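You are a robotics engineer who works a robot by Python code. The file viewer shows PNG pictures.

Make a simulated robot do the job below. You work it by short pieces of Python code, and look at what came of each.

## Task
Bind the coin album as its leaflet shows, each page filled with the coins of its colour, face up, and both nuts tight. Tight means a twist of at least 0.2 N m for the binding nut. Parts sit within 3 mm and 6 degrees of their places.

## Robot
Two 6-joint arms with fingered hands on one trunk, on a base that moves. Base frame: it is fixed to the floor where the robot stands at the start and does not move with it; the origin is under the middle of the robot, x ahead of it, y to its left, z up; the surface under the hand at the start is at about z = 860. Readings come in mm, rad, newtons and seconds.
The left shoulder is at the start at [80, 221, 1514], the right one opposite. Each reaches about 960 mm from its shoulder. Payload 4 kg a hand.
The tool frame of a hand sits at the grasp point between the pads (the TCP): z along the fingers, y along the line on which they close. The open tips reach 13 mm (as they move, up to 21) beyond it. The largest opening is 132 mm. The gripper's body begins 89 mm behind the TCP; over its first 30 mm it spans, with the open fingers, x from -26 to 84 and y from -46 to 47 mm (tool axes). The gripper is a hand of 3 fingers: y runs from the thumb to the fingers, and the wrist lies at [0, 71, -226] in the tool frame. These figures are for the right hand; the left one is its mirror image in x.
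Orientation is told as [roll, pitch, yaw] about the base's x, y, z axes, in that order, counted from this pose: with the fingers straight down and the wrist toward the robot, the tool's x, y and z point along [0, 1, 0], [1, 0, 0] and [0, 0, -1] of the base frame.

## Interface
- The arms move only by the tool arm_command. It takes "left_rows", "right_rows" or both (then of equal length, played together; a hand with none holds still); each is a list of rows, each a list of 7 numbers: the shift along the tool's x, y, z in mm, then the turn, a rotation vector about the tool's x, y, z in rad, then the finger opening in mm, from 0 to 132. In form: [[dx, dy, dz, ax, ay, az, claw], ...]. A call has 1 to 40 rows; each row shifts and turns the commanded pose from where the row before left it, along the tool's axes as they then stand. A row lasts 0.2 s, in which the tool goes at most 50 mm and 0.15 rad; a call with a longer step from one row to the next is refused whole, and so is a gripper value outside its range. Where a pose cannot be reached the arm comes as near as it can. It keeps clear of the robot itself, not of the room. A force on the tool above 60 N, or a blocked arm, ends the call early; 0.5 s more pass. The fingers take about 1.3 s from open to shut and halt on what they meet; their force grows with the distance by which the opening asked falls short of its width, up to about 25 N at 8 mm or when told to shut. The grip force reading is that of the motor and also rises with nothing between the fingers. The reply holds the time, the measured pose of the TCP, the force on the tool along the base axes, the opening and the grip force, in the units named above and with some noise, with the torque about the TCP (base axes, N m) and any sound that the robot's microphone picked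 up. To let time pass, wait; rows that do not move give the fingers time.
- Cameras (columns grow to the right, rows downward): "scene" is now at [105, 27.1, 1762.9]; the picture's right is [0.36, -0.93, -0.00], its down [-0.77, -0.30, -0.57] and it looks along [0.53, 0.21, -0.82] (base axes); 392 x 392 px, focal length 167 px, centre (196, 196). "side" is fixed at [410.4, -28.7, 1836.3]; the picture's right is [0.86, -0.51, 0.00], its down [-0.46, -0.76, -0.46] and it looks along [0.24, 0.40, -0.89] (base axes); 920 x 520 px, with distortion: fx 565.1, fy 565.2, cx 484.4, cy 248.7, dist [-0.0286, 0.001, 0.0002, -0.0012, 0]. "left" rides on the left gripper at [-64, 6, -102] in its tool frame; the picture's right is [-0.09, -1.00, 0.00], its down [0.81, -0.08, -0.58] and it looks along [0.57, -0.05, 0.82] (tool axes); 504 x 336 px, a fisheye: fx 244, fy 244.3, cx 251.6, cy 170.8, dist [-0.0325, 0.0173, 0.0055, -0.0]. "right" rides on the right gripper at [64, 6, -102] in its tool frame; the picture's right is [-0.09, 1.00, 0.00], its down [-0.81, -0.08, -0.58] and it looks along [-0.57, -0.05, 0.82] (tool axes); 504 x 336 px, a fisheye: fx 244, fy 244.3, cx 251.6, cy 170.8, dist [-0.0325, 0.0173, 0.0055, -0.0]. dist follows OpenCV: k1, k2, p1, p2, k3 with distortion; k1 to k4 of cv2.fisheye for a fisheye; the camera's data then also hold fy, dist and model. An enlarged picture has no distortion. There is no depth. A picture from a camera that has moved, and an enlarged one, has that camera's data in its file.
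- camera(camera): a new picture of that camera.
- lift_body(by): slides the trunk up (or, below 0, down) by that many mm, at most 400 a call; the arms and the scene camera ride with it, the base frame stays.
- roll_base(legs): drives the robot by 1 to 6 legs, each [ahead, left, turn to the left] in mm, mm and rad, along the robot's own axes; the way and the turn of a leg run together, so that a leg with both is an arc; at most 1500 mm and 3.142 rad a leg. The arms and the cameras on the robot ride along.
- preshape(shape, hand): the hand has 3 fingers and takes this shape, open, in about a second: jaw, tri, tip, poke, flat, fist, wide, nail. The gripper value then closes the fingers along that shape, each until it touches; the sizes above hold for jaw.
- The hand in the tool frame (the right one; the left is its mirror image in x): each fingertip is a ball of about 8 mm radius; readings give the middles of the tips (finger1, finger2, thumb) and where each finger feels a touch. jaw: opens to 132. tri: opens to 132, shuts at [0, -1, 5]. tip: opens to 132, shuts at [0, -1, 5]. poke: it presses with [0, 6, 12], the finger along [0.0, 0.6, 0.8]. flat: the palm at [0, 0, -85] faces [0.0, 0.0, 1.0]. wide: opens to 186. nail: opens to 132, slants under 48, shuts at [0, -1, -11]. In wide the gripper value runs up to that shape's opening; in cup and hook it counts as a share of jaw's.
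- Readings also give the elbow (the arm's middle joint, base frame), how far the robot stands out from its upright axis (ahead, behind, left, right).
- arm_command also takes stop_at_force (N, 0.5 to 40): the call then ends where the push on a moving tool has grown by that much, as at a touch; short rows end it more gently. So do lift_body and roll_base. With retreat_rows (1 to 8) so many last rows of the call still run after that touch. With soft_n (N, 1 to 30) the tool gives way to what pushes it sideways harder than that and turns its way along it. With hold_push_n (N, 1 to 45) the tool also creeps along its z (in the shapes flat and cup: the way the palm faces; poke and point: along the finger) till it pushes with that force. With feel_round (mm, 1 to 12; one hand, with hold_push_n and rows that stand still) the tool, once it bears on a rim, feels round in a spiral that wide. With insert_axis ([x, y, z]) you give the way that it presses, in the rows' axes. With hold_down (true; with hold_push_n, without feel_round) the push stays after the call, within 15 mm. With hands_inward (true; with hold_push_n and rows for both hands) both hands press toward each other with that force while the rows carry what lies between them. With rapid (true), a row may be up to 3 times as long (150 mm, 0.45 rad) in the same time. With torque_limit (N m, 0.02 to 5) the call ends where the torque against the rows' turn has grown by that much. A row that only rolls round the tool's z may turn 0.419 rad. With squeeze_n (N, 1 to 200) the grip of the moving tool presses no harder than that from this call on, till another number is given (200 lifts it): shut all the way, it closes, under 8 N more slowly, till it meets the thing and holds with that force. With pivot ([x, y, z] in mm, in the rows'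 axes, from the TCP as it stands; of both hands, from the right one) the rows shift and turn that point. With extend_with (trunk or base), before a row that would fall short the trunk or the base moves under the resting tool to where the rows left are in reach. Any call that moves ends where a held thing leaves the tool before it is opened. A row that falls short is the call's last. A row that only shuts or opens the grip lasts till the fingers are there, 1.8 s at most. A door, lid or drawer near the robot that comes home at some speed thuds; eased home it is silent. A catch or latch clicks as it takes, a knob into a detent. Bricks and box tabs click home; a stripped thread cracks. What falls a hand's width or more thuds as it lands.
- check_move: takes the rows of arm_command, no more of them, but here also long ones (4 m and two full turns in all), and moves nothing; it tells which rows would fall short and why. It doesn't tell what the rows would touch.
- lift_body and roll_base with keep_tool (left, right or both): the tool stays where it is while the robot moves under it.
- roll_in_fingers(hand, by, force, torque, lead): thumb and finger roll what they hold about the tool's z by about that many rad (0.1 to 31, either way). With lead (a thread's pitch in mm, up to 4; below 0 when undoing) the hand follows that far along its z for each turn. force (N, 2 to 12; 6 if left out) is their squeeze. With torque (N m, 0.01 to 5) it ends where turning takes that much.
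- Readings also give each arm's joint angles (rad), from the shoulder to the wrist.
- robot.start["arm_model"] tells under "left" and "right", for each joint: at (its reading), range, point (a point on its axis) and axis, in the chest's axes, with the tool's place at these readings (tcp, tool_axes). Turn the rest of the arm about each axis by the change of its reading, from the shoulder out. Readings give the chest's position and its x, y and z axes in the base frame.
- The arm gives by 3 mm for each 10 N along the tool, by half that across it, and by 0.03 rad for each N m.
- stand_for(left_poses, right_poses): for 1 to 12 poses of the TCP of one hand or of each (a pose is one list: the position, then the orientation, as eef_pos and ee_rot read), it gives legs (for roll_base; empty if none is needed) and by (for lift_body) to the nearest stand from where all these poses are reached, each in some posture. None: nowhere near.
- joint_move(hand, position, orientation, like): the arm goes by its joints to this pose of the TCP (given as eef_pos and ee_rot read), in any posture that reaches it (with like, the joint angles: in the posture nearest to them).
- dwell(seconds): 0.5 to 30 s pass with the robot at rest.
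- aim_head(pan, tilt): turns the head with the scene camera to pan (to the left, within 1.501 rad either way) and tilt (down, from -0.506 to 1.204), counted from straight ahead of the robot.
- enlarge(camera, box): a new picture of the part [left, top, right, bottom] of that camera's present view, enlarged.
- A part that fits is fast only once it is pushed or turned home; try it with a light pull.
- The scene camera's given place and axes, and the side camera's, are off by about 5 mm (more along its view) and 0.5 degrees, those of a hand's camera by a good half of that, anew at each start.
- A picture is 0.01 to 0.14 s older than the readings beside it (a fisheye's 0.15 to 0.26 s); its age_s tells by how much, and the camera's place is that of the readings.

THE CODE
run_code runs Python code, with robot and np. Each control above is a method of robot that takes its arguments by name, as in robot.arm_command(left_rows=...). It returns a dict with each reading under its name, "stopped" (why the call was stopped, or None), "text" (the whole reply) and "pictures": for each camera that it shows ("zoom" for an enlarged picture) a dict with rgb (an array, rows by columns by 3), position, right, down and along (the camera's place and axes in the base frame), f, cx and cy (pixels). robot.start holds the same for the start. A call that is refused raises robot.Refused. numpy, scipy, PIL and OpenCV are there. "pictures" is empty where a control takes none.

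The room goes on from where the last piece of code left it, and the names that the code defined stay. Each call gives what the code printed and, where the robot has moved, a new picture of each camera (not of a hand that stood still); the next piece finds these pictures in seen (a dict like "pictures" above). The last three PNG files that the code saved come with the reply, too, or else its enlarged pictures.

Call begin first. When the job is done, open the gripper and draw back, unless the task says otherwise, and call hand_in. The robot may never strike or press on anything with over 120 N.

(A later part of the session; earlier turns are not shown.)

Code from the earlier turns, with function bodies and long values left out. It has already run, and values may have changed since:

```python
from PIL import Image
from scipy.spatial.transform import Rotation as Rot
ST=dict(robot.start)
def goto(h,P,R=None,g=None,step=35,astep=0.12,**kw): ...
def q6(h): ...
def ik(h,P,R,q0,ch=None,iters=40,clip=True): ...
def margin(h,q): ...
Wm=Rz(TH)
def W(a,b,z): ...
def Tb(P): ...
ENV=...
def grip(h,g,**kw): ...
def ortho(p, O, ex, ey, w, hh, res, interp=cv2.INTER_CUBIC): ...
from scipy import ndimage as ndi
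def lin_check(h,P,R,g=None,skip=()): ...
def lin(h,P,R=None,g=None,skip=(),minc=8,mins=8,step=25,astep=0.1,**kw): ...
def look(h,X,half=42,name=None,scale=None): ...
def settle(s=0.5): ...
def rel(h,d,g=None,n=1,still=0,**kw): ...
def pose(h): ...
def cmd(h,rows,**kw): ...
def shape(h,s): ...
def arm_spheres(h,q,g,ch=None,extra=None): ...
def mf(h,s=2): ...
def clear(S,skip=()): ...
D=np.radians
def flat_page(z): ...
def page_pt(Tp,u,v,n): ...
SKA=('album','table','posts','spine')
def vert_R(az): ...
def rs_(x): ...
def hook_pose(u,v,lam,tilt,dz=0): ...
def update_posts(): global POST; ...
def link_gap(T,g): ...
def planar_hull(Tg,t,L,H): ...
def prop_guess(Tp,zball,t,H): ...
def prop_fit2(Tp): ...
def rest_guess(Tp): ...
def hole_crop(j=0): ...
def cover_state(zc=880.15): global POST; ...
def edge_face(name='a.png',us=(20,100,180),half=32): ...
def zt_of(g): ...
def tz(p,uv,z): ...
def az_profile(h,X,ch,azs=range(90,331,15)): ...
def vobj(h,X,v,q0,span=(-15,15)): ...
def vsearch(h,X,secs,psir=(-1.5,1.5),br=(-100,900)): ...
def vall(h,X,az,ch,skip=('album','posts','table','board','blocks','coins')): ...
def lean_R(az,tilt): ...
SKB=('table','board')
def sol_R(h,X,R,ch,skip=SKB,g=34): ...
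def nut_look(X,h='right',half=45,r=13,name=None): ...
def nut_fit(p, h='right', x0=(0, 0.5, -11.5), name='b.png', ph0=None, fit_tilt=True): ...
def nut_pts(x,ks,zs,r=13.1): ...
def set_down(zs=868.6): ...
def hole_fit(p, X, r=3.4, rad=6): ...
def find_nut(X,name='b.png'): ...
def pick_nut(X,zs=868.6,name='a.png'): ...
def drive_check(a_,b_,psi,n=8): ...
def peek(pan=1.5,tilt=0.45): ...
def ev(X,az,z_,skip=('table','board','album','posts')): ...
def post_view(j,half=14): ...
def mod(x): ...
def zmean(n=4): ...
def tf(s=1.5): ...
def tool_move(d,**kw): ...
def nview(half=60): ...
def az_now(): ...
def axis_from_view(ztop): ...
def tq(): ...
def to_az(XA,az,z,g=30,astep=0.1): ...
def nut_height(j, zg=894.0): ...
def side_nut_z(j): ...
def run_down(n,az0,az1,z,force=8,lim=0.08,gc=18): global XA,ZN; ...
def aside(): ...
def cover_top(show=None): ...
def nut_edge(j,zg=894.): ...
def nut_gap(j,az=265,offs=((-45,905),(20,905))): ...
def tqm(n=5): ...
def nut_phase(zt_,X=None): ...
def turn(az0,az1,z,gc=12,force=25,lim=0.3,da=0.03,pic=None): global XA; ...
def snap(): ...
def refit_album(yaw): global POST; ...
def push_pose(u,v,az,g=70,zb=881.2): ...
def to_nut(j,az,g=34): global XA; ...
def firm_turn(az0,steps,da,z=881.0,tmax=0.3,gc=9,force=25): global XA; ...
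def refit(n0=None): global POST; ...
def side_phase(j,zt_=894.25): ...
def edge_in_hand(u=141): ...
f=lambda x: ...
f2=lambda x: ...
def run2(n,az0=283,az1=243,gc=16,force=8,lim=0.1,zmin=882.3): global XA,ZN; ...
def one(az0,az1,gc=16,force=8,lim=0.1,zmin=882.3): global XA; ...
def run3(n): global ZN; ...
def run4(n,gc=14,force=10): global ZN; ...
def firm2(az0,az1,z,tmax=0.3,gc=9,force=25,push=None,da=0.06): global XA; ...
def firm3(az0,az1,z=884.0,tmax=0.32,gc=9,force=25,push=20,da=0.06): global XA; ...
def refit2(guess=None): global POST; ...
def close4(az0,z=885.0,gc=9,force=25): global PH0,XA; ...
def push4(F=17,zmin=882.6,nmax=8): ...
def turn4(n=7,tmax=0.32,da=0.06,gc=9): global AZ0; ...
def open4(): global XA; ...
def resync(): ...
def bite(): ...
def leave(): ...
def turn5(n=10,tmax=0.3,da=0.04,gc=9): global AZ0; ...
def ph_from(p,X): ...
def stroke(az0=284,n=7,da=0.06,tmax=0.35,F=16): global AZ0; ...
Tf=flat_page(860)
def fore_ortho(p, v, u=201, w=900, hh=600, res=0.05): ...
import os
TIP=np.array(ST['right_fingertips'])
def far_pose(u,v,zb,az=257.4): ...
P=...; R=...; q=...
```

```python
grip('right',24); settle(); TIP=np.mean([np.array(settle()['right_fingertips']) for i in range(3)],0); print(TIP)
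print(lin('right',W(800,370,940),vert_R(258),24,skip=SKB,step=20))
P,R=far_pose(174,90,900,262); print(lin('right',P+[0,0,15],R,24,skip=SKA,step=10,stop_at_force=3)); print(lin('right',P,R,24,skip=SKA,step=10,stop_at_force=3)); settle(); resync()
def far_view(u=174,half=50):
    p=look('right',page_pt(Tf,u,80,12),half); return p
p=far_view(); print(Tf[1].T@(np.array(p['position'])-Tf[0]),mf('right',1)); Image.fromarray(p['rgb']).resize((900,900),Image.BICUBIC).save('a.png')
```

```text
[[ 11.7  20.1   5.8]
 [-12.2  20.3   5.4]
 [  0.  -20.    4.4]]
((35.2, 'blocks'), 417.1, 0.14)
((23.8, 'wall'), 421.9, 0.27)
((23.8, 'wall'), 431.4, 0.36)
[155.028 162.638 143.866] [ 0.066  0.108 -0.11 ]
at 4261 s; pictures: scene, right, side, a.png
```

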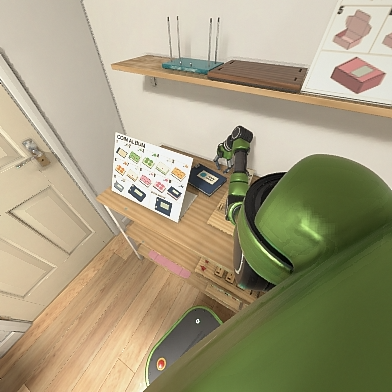

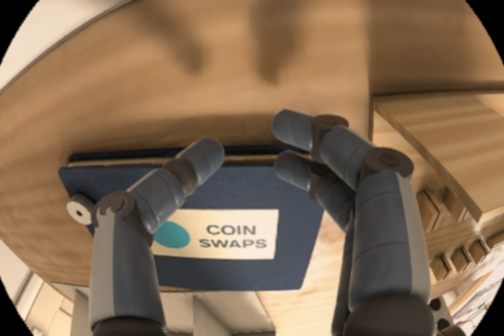

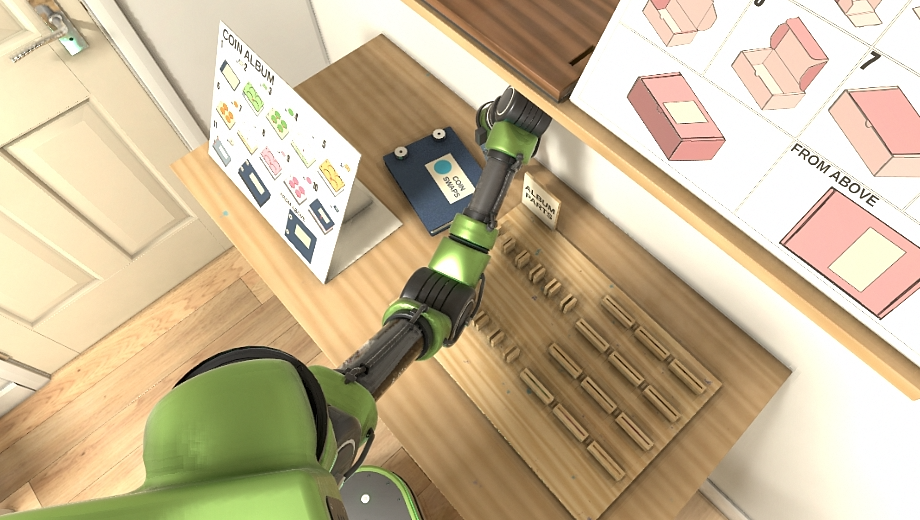

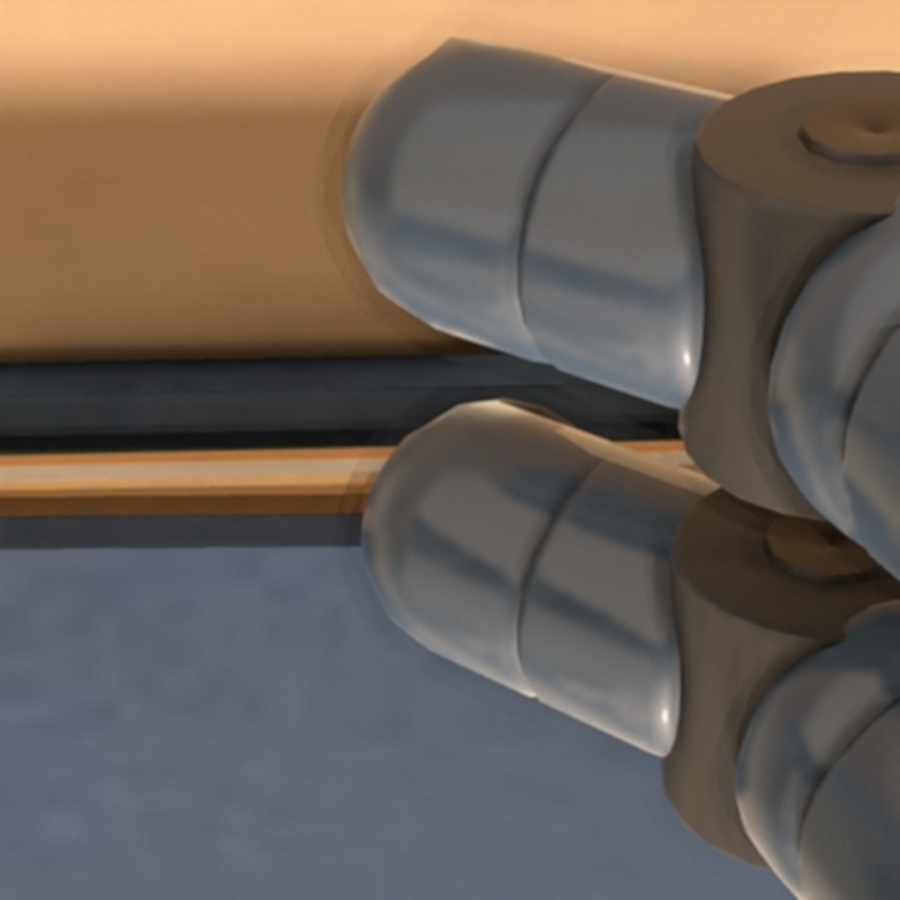

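```python
P,R=far_pose(174,91,873.4,262); print(lin('right',P,R,24,skip=SKA,step=4,stop_at_force=1.5)); settle(); resync()
def ball(): 
    P=zmean(3); R=pose('right')[1]; return ((P+R@TIP[1]-Tf[0])@Tf[1]).round(1)
def edges(u0=152,show=None):
    p=look('right',page_pt(Tf,u0,80,12),34)
    im=ortho(p,page_pt(Tf,u0,79.5,12),Tf[1][:,0],np.array([0,0,-1.]),240,700,0.05); g=np.log(im[:,60:180].astype(float).mean(1)+8); z=12-(np.arange(700)-350)*0.05
    d=ndi.gaussian_filter1d(g,2.5,axis=0,order=1); m=d.mean(1); from scipy.signal import find_peaks
    k,_=find_peaks(np.abs(m),height=0.008,distance=6)
    if show: Image.fromarray(im).save(show)
    return [(round(z[i],2),int(np.sign(m[i])*round(abs(m[i])*1000))) for i in k],im
print(ball(),mf('right',1)); e,im=edges(); print(e); Image.fromarray(np.hstack([im,np.array(Image.fromarray(far_view(165)['rgb']).resize((700,700)))])).save('a.png')
```

```text
((22.9, 'wall'), 430.2, 0.4)
[173.1  90.8  12.2] [ 0.117 -0.202  0.06 ]
[(np.float64(22.55), -73), (np.float64(18.75), -18), (np.float64(18.4), 49), (np.float64(18.0), -34), (np.float64(17.4), 26), (np.float64(16.5), 26), (np.float64(14.4), 24), (np.float64(11.15), -28), (np.float64(9.55), -53), (np.float64(9.0), -41), (np.float64(8.2), -38), (np.float64(7.3), 28), (np.float64(1.65), -14), (np.float64(-3.35), -42), (np.float64(-3.85), 56), (np.float64(-4.85), 29)]
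at 4269 s; pictures: scene, right, side, a.png
```

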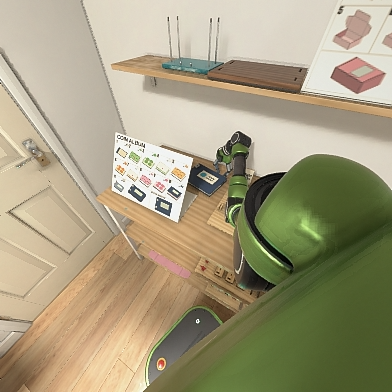

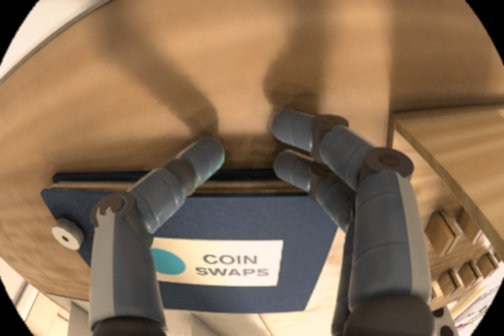

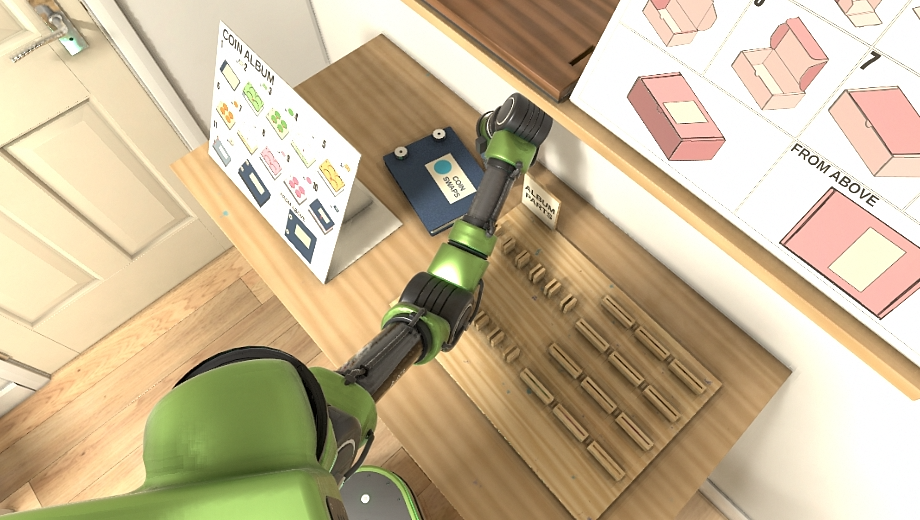

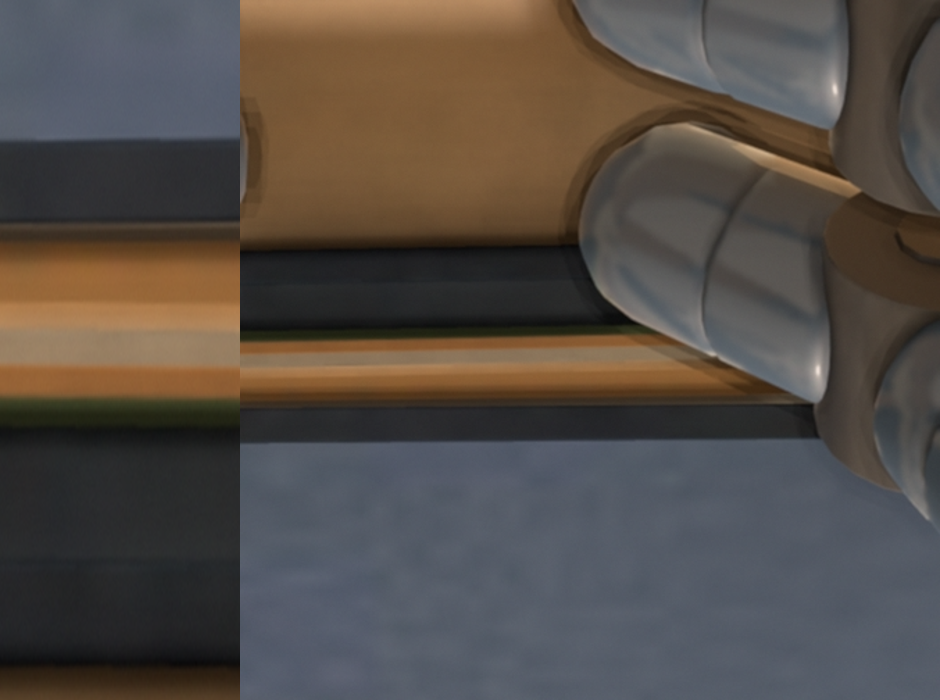

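```python
def shifts(u0=152):
    e,im=edges(u0); 
    back=[z for z,s in e if z<0 and s>35]; cov=[z for z,s in e if z>20 and s<-35]
    b=back[0]; prof=im[:,60:180].astype(float).mean(1); z=12-(np.arange(700)-350)*0.05
    rb=np.log(prof[:,0]+8)-np.log(prof[:,2]+8); d=ndi.gaussian_filter1d(rb,3,order=1); k=(z-b>13.5)&(z-b<19); o=z[k][d[k].argmax()]   # grey band -> lower orange band
    return round(float(o-b),2),round(float(cov[0]-b),2),round(float(b),2),im
rel('right',[0,0,1.3]); settle(); B0=shifts(); print(B0[:3],ball())
for i in range(14):
    rel('right',-Tf[1][:,1]*0.5); F=np.array(settle(1)['right_mean force'])@Tf[1]; s=shifts(); do=(s[0]-B0[0])/1.28; dc=(s[1]-B0[1])/1.2
    print(i,ball(),'F',F.round(2),'orange %.2f cover %.2f back %.2f'%(do,dc,s[2]))
    if do>0.6 or dc>1.3 or F[1]>3: break
Image.fromarray(np.hstack([B0[3],s[3],np.array(Image.fromarray(far_view(165)['rgb']).resize((700,700)))])).save('a.png')
```

```text
(15.05, 26.35, -3.95) [173.1  90.6  14.3]
0 [174.3  89.3  14.7] F [ 0.12 -0.14 -0.26] orange 0.16 cover 0.21 back -4.80
1 [174.3  89.3  14.7] F [ 0.14  0.01 -0.05] orange 0.08 cover 0.08 back -3.75
2 [174.1  89.   14.8] F [ 0.07  0.03 -0.32] orange 0.08 cover 0.08 back -3.50
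3 [174.1  89.   14.8] F [ 0.37 -0.06 -0.02] orange 0.00 cover -0.04 back -2.75
4 [174.4  88.4  15.5] F [-0.17 -0.07 -0.16] orange 0.16 cover 0.21 back -3.60
5 [174.2  88.1  15.5] F [ 0.03  0.22 -0.37] orange 0.16 cover 0.17 back -3.40
6 [173.5  87.9  15.7] F [ 0.25  0.31 -0.05] orange 0.20 cover 0.21 back -3.30
7 [174.4  87.4  15. ] F [-0.04  0.12  0.14] orange 0.31 cover 0.46 back -4.50
8 [174.4  87.4  15. ] F [ 0.32  0.08 -0.42] orange 0.27 cover 0.33 back -4.00
9 [172.9  86.3  14.9] F [-0.26  0.    0.08] orange 0.27 cover 0.33 back -3.60
10 [173.6  85.6  15.9] F [0.2  0.25 0.35] orange 0.39 cover 0.46 back -3.55
11 [173.6  85.6  15.8] F [-0.24 -0.07  0.29] orange 0.59 cover 0.50 back -3.10
12 [173.4  84.2  15.2] F [0.03 1.07 0.6 ] orange 0.66 cover 0.79 back -3.15
at 4309 s; pictures: scene, right, side, a.png
```

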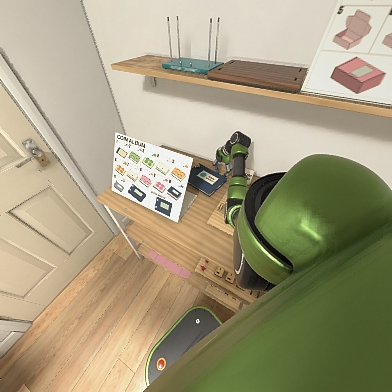

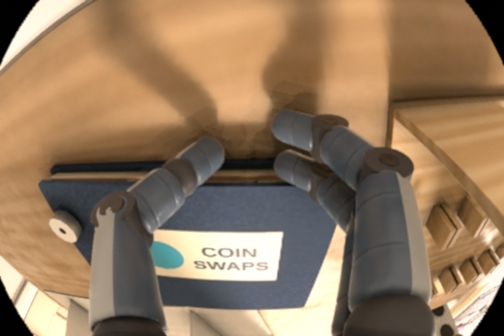

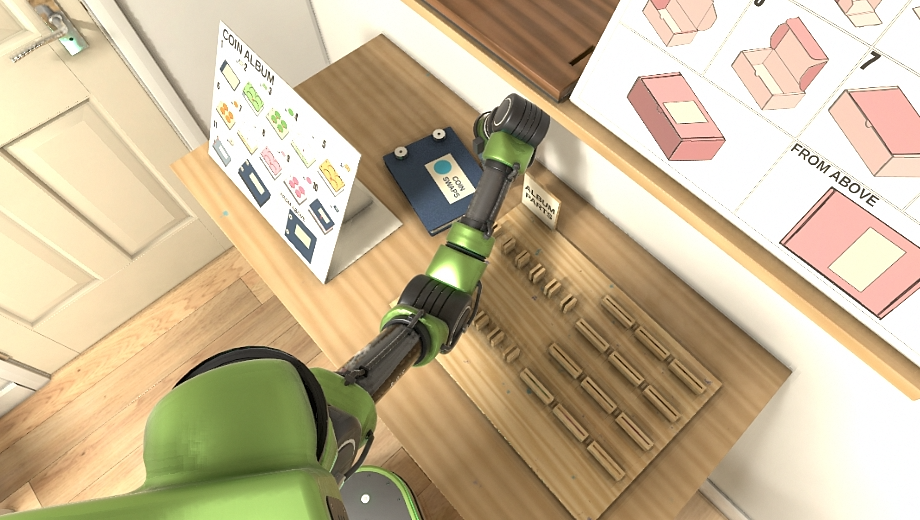

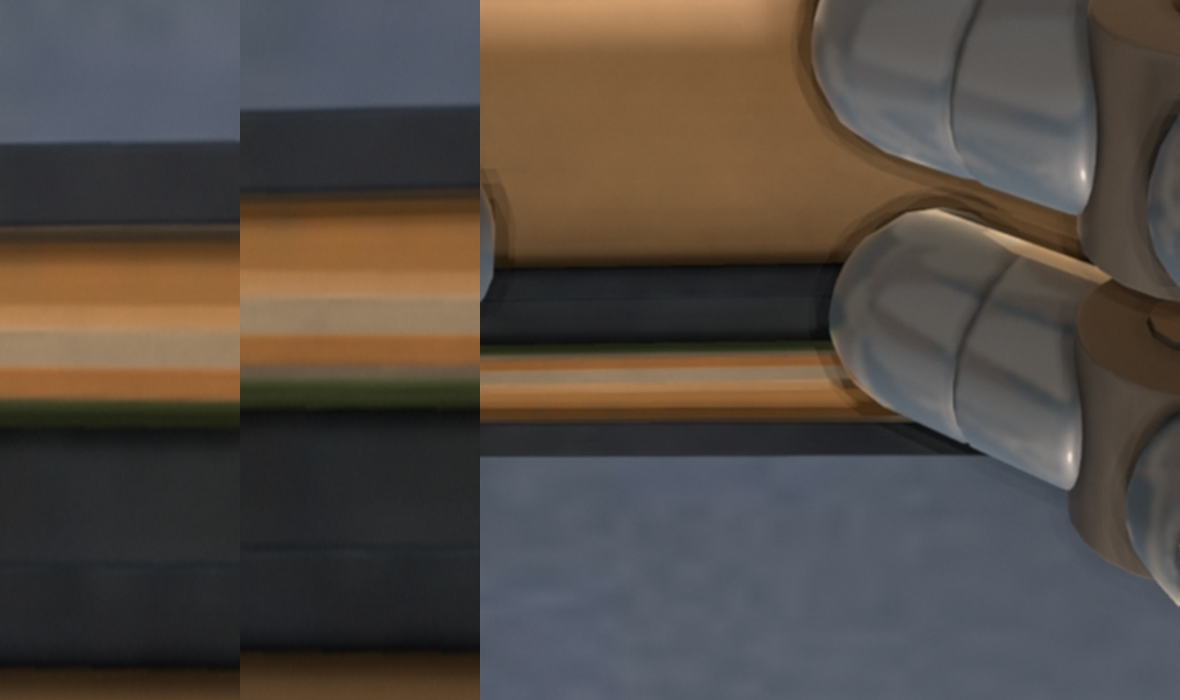

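```python
def vs(n=2):
    out=[]
    for i in range(n):
        settle(); o,c,b,im=shifts(); P,R=pose('right'); C=(P+R@np.array([64,6,-102.])-Tf[0])@Tf[1]
        f=lambda za,h:79.5-(za-h)*(C[1]-79.5)/(C[2]-za)
        vb=f(b,0); out.append([f(o+b,10.8)-vb+81.6-76.9,f(c+b,22.9)-vb,vb])
    return np.mean(out,0).round(2),im
C=np.array([0,163.5,118.]); f=lambda za,h:79.5-(za-h)*(C[1]-79.5)/(C[2]-za); print('baseline',f(15.05-3.95,10.8)-f(-3.95,0)+4.7,f(26.35-3.95,22.9)-f(-3.95,0))
print(vs()[0],ball(),mf('right',1)@Wm.T@Tf[1], ST.get('right_touch'))
```

```text
baseline 1.743478460977312 -2.281456663939025
[ 1.4  -2.81 81.19] [173.3  84.2  15.2] [-0.17   1.311  0.5  ] [[7.1, 11.6, -4.1], [-6.3, 11.9, -2.8], [1.4, -10.4, -5.4]]
at 4316 s; pictures: scene, side, 5291_zoom.png, 5293_zoom.png
```

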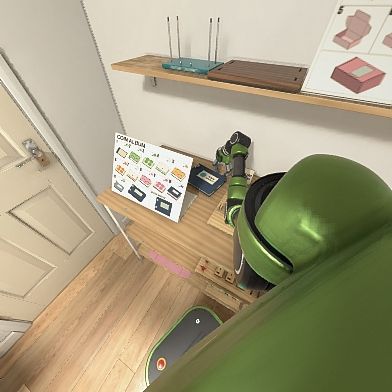

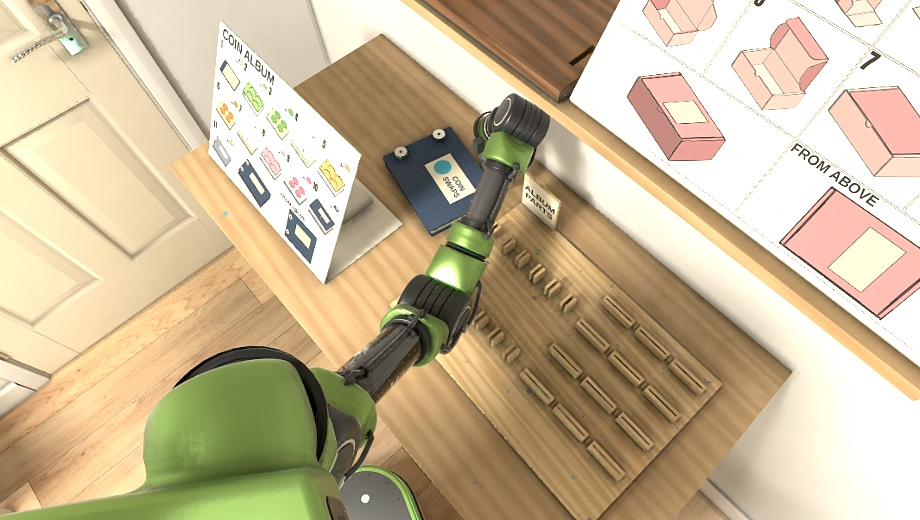

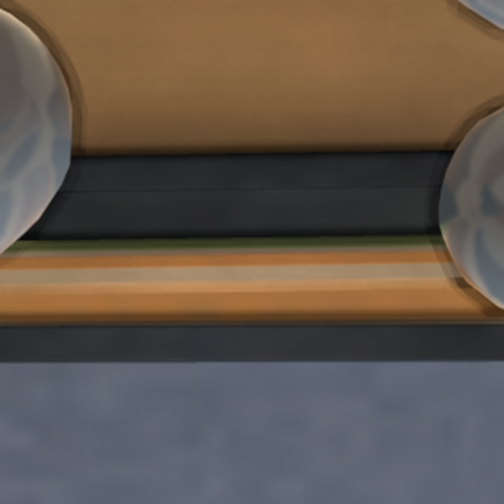

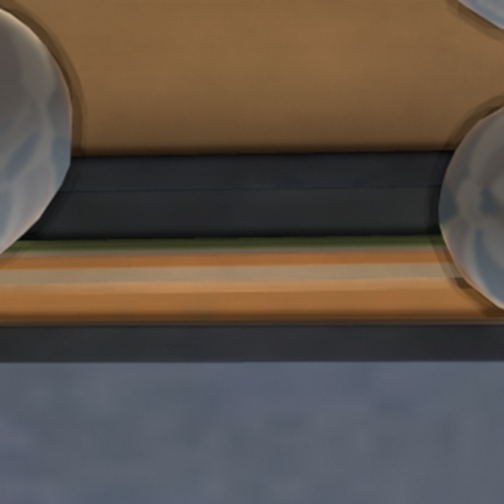

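```python
for i in range(8):
    rel('right',-Tf[1][:,1]*0.3); F=np.array(settle(1)['right_mean force'])@Tf[1]; s,im=vs(1)
    print(i,ball(),'F',F.round(2),s)
    if s[0]<1.0 or s[1]<-3.9 or F[1]>3.5: break
s,im=vs(2); print(s); Image.fromarray(np.hstack([B0[3],im,np.array(Image.fromarray(far_view(165)['rgb']).resize((700,700)))])).save('a.png')
```

```text
0 [173.3  84.2  15.2] F [-0.17  0.99  0.22] [ 1.43 -2.74 80.65]
1 [173.2  83.2  15.4] F [-0.42  1.55  0.22] [ 1.42 -2.73 80.46]
2 [174.3  83.6  14.7] F [0.01 1.87 0.53] [ 1.38 -2.78 79.56]
Traceback (most recent call last):
  File "code446", line 2, in <module>
    rel('right',-Tf[1][:,1]*0.3); F=np.array(settle(1)['right_mean force'])@Tf[1]; s,im=vs(1)
                                                                                        ~~^^^
  File "code445", line 4, in vs
    settle(); o,c,b,im=shifts(); P,R=pose('right'); C=(P+R@np.array([64,6,-102.])-Tf[0])@Tf[1]
                       ~~~~~~^^
  File "code444", line 4, in shifts
    b=back[0]; prof=im[:,60:180].astype(float).mean(1); z=12-(np.arange(700)-350)*0.05
      ~~~~^^^
IndexError: list index out of range
at 4332 s; pictures: scene, side, 5309_zoom.png, 5316_zoom.png, 5323_zoom.png
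```

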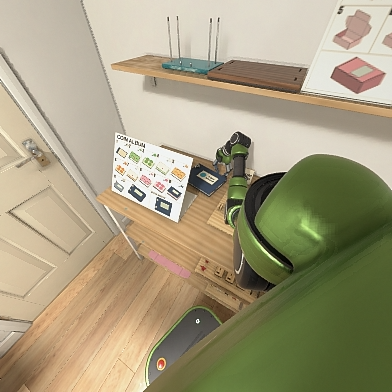

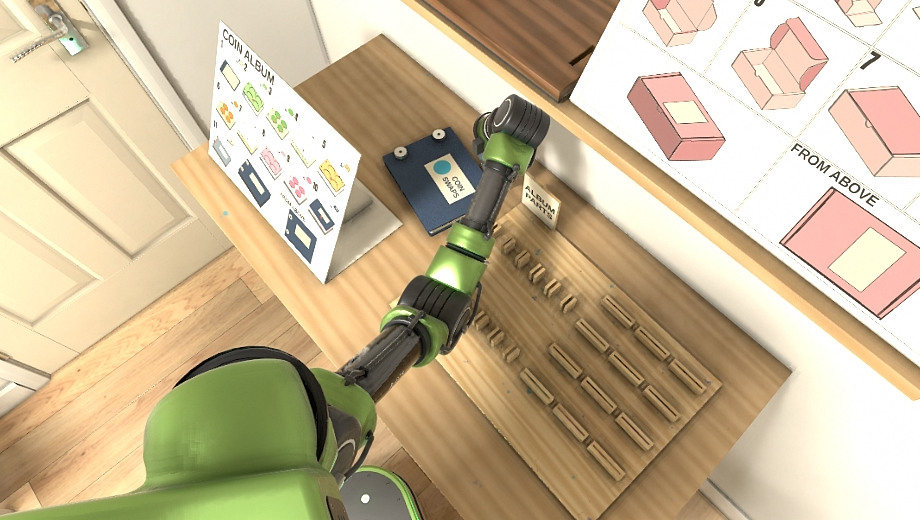

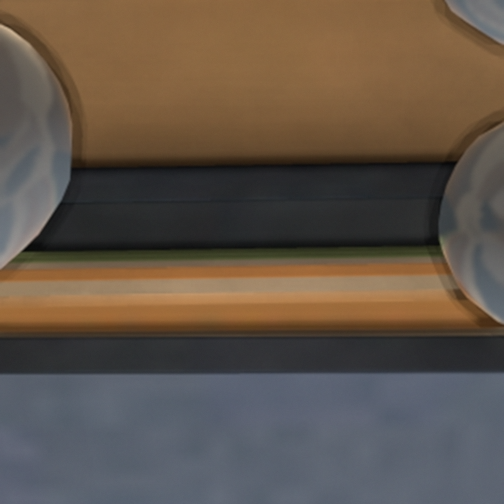

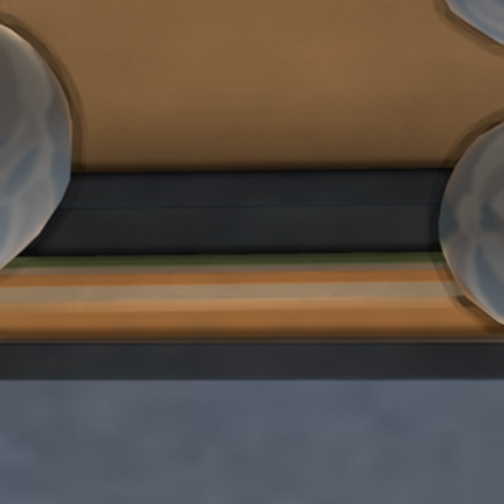

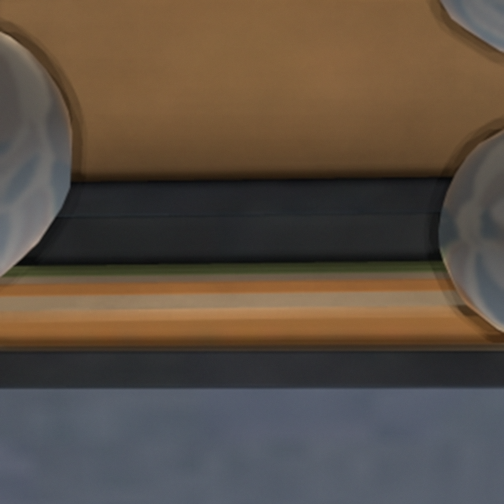

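```python
def shifts(u0=152):
    e,im=edges(u0); 
    back=[z for z,s in e if z<3 and s>35]; cov=[z for z,s in e if z>20 and s<-35]
    b=back[0]; prof=im[:,60:180].astype(float).mean(1); z=12-(np.arange(700)-350)*0.05
    rb=np.log(prof[:,0]+8)-np.log(prof[:,2]+8); d=ndi.gaussian_filter1d(rb,3,order=1); k=(z-b>12)&(z-b<20); o=z[k][d[k].argmax()]
    return round(float(o-b),2),round(float(cov[0]-b),2),round(float(b),2),im
rel('right',Tf[1][:,1]*3,n=2); settle(); resync(); print(vs(2)[0],ball())
Rl=Rot.from_rotvec(-Tf[1][:,0]*D(9)).as_matrix()@vert_R(262); print('tool z in album axes',Tf[1].T@Rl[:,2])
P=page_pt(Tf,174,85,15.0)-Rl@TIP[1]; print([((P+Rl@t-Tf[0])@Tf[1]).round(1) for t in TIP], lin_check('right',P,Rl,24,SKA))
```

```text
[ 1.28 -2.62 80.54] [173.5  87.1  15.2]
tool z in album axes [-0.    -0.156 -0.988]
[array([171.9, 108.5,  10.9]), array([174.,  85.,  15.]), array([132.9,  94. ,  14.6])] ((12.4, 'wall'), 432.5, 0.38)
at 4341 s; pictures: scene, side, 5333_zoom.png, 5335_zoom.png
```

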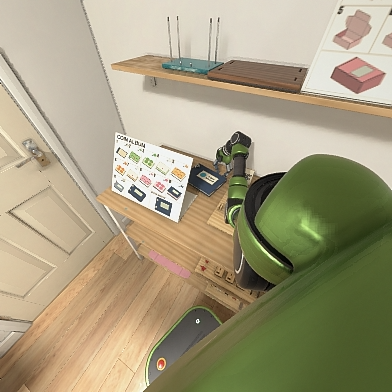

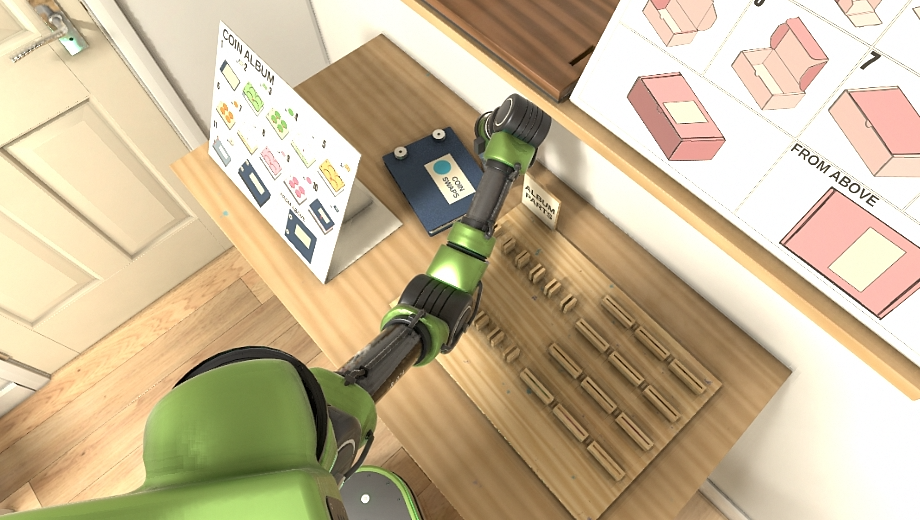

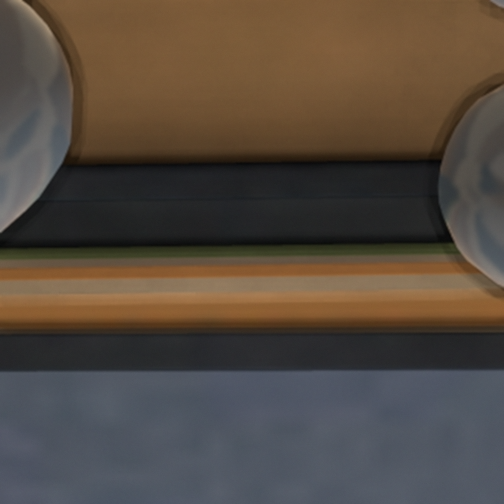

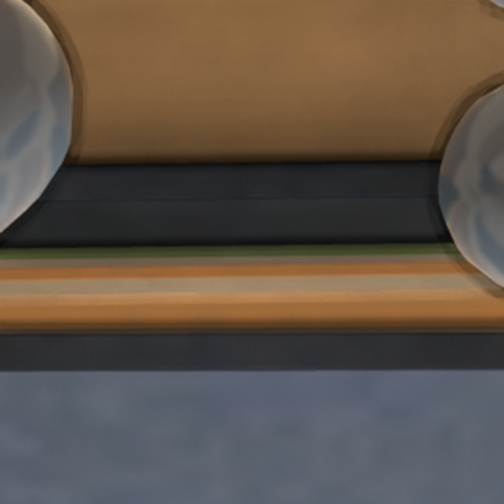

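```python
P=page_pt(Tf,174,86,15.2)-Rl@TIP[1]
r=goto('right',P,Rl,24,step=2,astep=0.02,stop_at_force=2); settle(); resync(); print(r['stopped'],ball(),mf('right',1))
S1=vs(3)[0]; print('baseline',S1)
if not r['stopped']:
  for i in range(18):
    rel('right',-Tf[1][:,1]*0.35); F=np.array(settle(1)['right_mean force'])@Tf[1]; s,im=vs(1)
    print(i,ball(),'F',F.round(2),(s-S1).round(2))
    if s[0]<S1[0]-0.42 or s[2]<S1[2]-2.5 or F[1]>3.5 or abs(F[2])>2: break
s,im=vs(2); print(s-S1); Image.fromarray(np.hstack([B0[3],im,np.array(Image.fromarray(far_view(165)['rgb']).resize((700,700)))])).save('a.png')
```

```text
STOPPED stopped in row 8 (right hand): the force on the tool changed by as much as was asked; the commanded pose now lies on the row's line, as far along as the tool got
stopped in row 8 (right hand): the force on the tool changed by as much as was asked; the commanded pose now lies on the row's line, as far along as the tool got [173.6  83.9  15.5] [-3.49  -0.443  0.08 ]
baseline [ 1.17 -2.56 80.23]
[0. 0. 0.]
at 4351 s; pictures: scene, right, side, a.png
```

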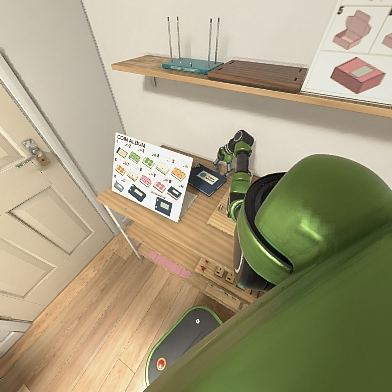

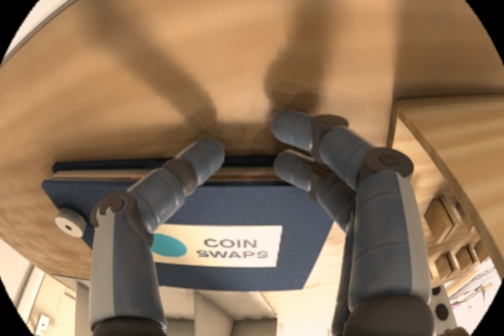

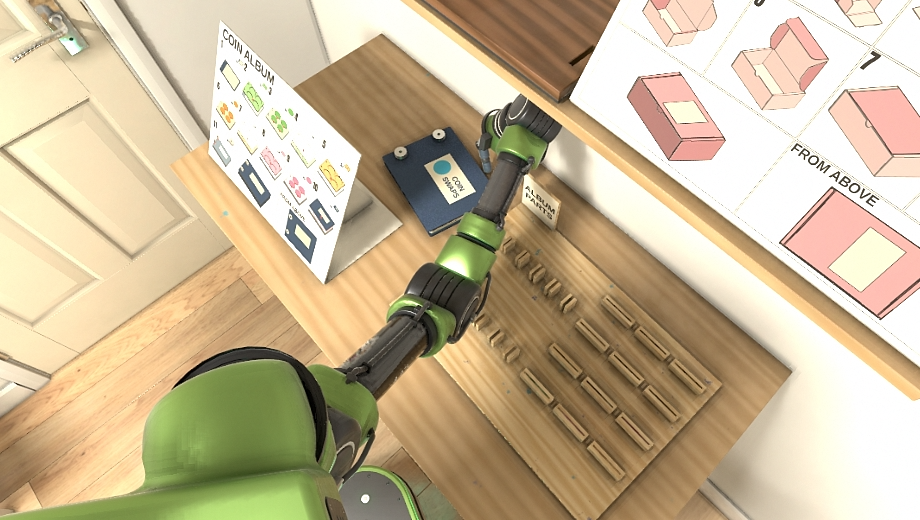

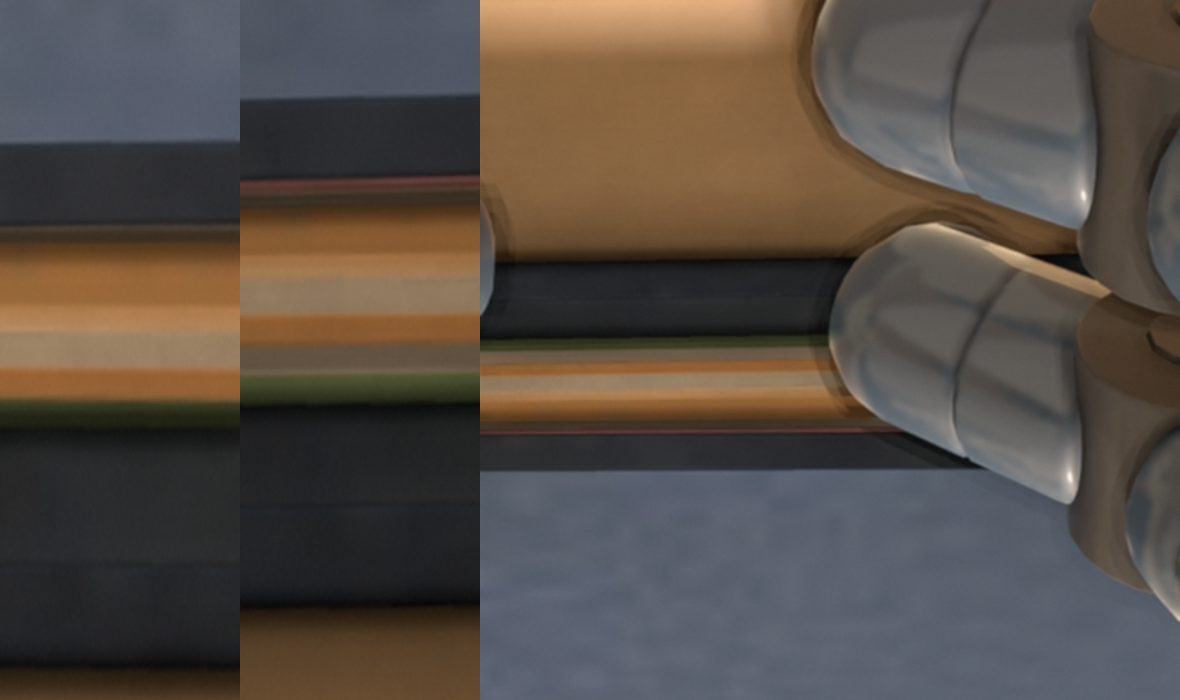

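```python
R=pose('right')[1]; rv=R.T@(Tf[1][:,0]*D(2.0)); 
cmd('right',[[0,0,0,*map(float,rv/2),24]]*2,pivot=[*map(float,TIP[1])]); settle(); resync()
print(ball(),mf('right',1.5),'lean',np.degrees(np.arcsin(-(Tf[1].T@pose('right')[1][:,2])[1]))); S1=vs(3)[0]; print(S1)
```

```text
[173.5  84.9  15.8] [ 0.109  0.026 -0.11 ] lean 6.085835828804584
[ 1.17 -2.64 79.74]
at 4359 s; pictures: scene, side, 5375_zoom.png, 5377_zoom.png, 5379_zoom.png
```

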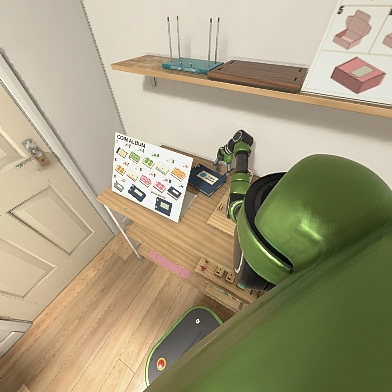

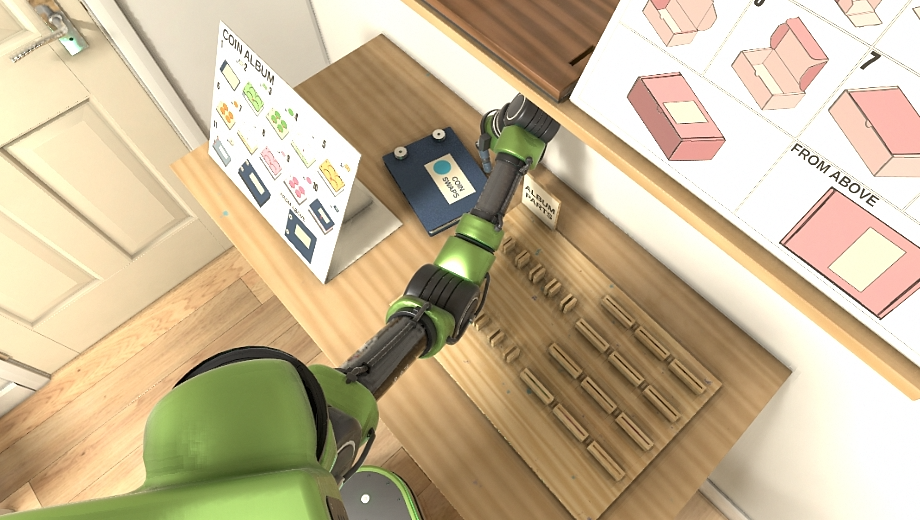

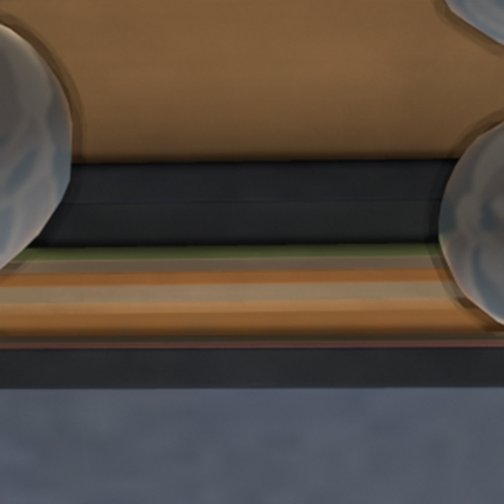

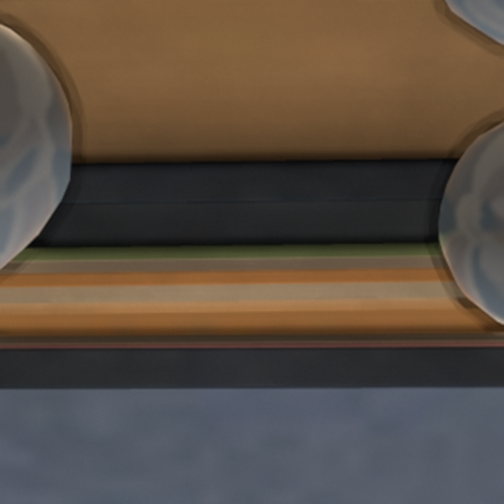

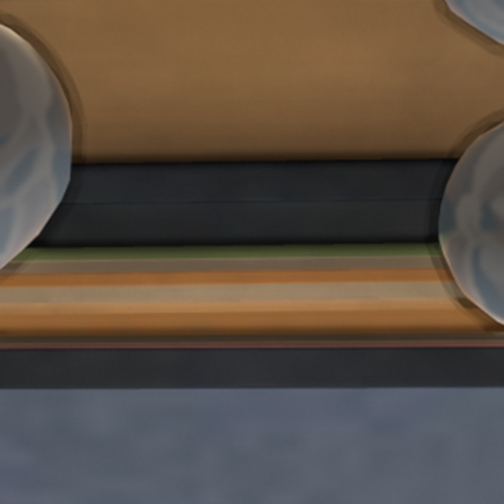

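```python
rel('right',[0,0,-1.5],stop_at_force=2); settle()
for i in range(18):
    rel('right',-Tf[1][:,1]*0.35); F=np.array(settle(1)['right_mean force'])@Tf[1]; s,im=vs(1)
    print(i,ball(),'F',F.round(2),(s-S1).round(2))
    if s[0]<S1[0]-0.36 or s[2]<S1[2]-2.5 or abs(F[1])>3.5 or abs(F[2])>2: break
s,im=vs(2); print(s,s-S1); Image.fromarray(np.hstack([B0[3],im,np.array(Image.fromarray(far_view(165)['rgb']).resize((700,700)))])).save('a.png')
```

```text
0 [173.4  84.4  15.7] F [ 0.03  0.13 -0.03] [-0.16 -0.26 -1.58]
1 [173.4  84.4  15.7] F [-0.11  0.08  0.02] [-0.18 -0.34 -2.02]
2 [175.   84.2  13.9] F [ 0.32  0.03 -0.29] [-0.23 -0.35 -2.1 ]
3 [175.   84.7  13.7] F [ 0.03  0.16 -0.16] [-0.12 -0.18 -0.72]
4 [175.   84.7  13.7] F [-0.12  0.    0.04] [ 0.05  0.24 -0.56]
5 [175.   84.7  13.7] F [-0.12 -0.33 -0.17] [-0.02  0.09 -0.36]
6 [175.7  83.   13.3] F [-0.11  1.29  0.62] [0.05 0.26 0.15]
7 [175.7  83.   13.3] F [0.27 1.3  0.83] [ 0.16  0.21 -0.04]
8 [175.   81.8  14. ] F [ 0.08  0.21 -0.08] [ 0.1   0.36 -1.23]
9 [175.   81.8  14. ] F [-0.3   0.   -0.43] [ 0.08  0.34 -1.67]
10 [175.   81.8  14. ] F [ 0.03 -0.12  0.19] [ 0.12  0.39 -2.03]
11 [174.8  81.5  14. ] F [-0.05 -0.25  0.29] [ 0.05  0.32 -1.94]
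12 [174.8  81.5  14. ] F [ 0.38  0.07 -0.35] [ 0.1   0.34 -2.22]
13 [175.9  80.4  14.6] F [0.41 1.45 0.68] [-0.02  0.23 -1.93]
Traceback (most recent call last):
  File "code450", line 3, in <module>
    rel('right',-Tf[1][:,1]*0.35); F=np.array(settle(1)['right_mean force'])@Tf[1]; s,im=vs(1)
                                                                                         ~~^^^
  File "code445", line 4, in vs
    settle(); o,c,b,im=shifts(); P,R=pose('right'); C=(P+R@np.array([64,6,-102.])-Tf[0])@Tf[1]
                       ~~~~~~^^
  File "code447", line 4, in shifts
    b=back[0]; prof=im[:,60:180].astype(float).mean(1); z=12-(np.arange(700)-350)*0.05
      ~~~~^^^
IndexError: list index out of range
at 4411 s; pictures: scene, right, side, 5470_zoom.png, 5477_zoom.png, 5484_zoom.png
```

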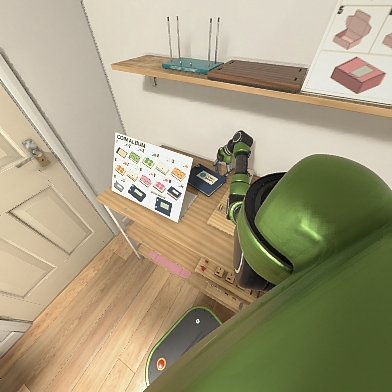

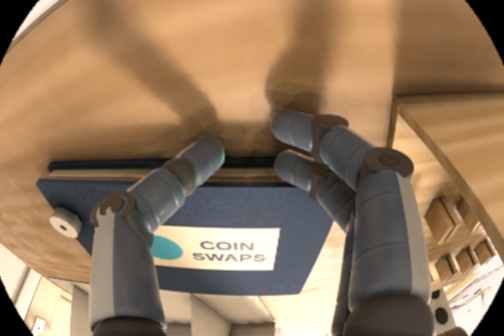

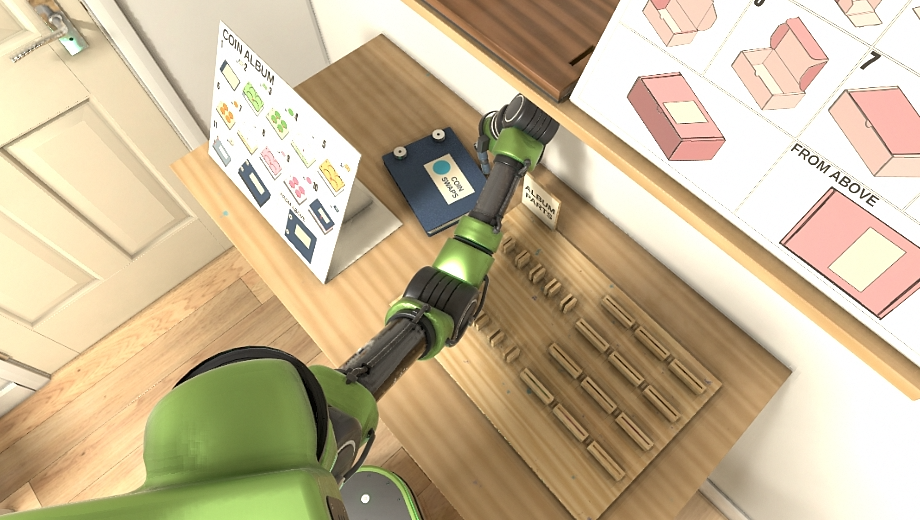

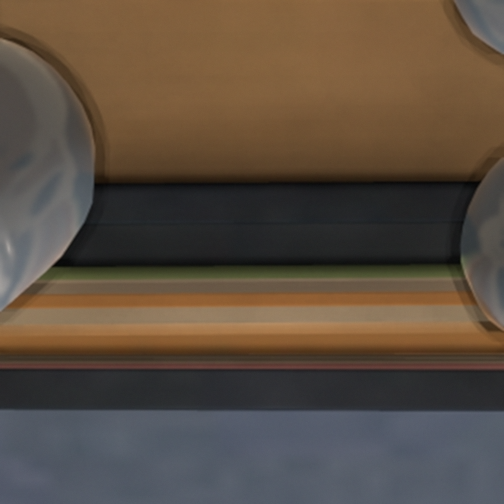

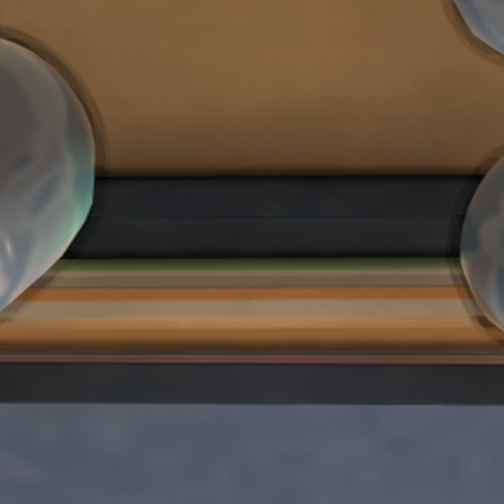

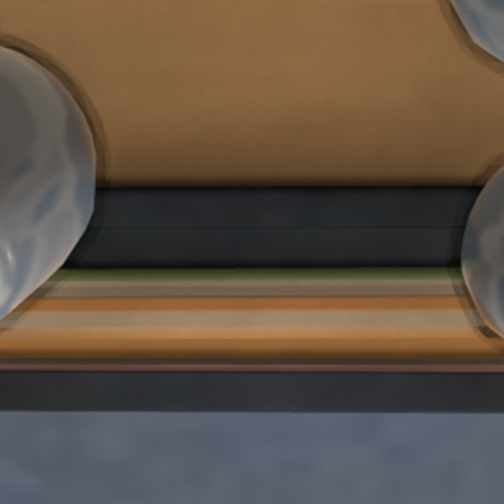

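```python
rel('right',Tf[1][:,1]*3,n=2,stop_at_force=2); settle(); resync(); print(ball(),mf('right',1))
print('now',clear(arm_spheres('right',q6('right'),24),SKA))
T6=np.array([[11.7,11.1,5.5],[-12.2,11.2,5.3],[0,-11.5,4.2]])
for az in(268,272,276):
  for lean in(2,4,6):
    Rl=Rot.from_rotvec(-Tf[1][:,0]*D(lean)).as_matrix()@vert_R(az); P=page_pt(Tf,174,83,13.5)-Rl@T6[1]; q,e=ik('right',P,Rl,q6('right'),clip=False)
    print(az,lean,[((P+Rl@t-Tf[0])@Tf[1]).round(1).tolist() for t in T6],clear(arm_spheres('right',q,6),SKA),round(margin('right',q),2))
```

```text
[175.3  83.6  14.7] [ 0.107 -0.025 -0.11 ]
now (19.6, 'wall')
268 2 [[169.5, 106.5, 12.5], [174.0, 83.0, 13.5], [149.4, 90.8, 14.3]] (25.8, 'sign') 0.34
268 4 [[169.5, 106.4, 11.7], [174.0, 83.0, 13.5], [149.4, 90.9, 14.1]] (24.2, 'wall') 0.34
268 6 [[169.5, 106.3, 10.8], [174.0, 83.0, 13.5], [149.4, 90.9, 13.8]] (20.6, 'wall') 0.33
272 2 [[167.9, 106.1, 12.5], [174.0, 83.0, 13.5], [149.0, 89.1, 14.4]] (27.3, 'board') 0.31
272 4 [[167.9, 106.0, 11.7], [174.0, 83.0, 13.5], [149.0, 89.1, 14.2]] (24.6, 'wall') 0.31
272 6 [[167.9, 106.0, 10.9], [174.0, 83.0, 13.5], [149.0, 89.2, 14.0]] (21.0, 'wall') 0.3
276 2 [[166.3, 105.6, 12.5], [174.0, 83.0, 13.5], [148.6, 87.4, 14.4]] (27.4, 'board') 0.28
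276 4 [[166.3, 105.6, 11.7], [174.0, 83.0, 13.5], [148.6, 87.4, 14.3]] (25.3, 'wall') 0.28
276 6 [[166.3, 105.5, 10.9], [174.0, 83.0, 13.5], [148.6, 87.4, 14.1]] (21.7, 'wall') 0.27
at 4420 s; pictures: scene, side
```

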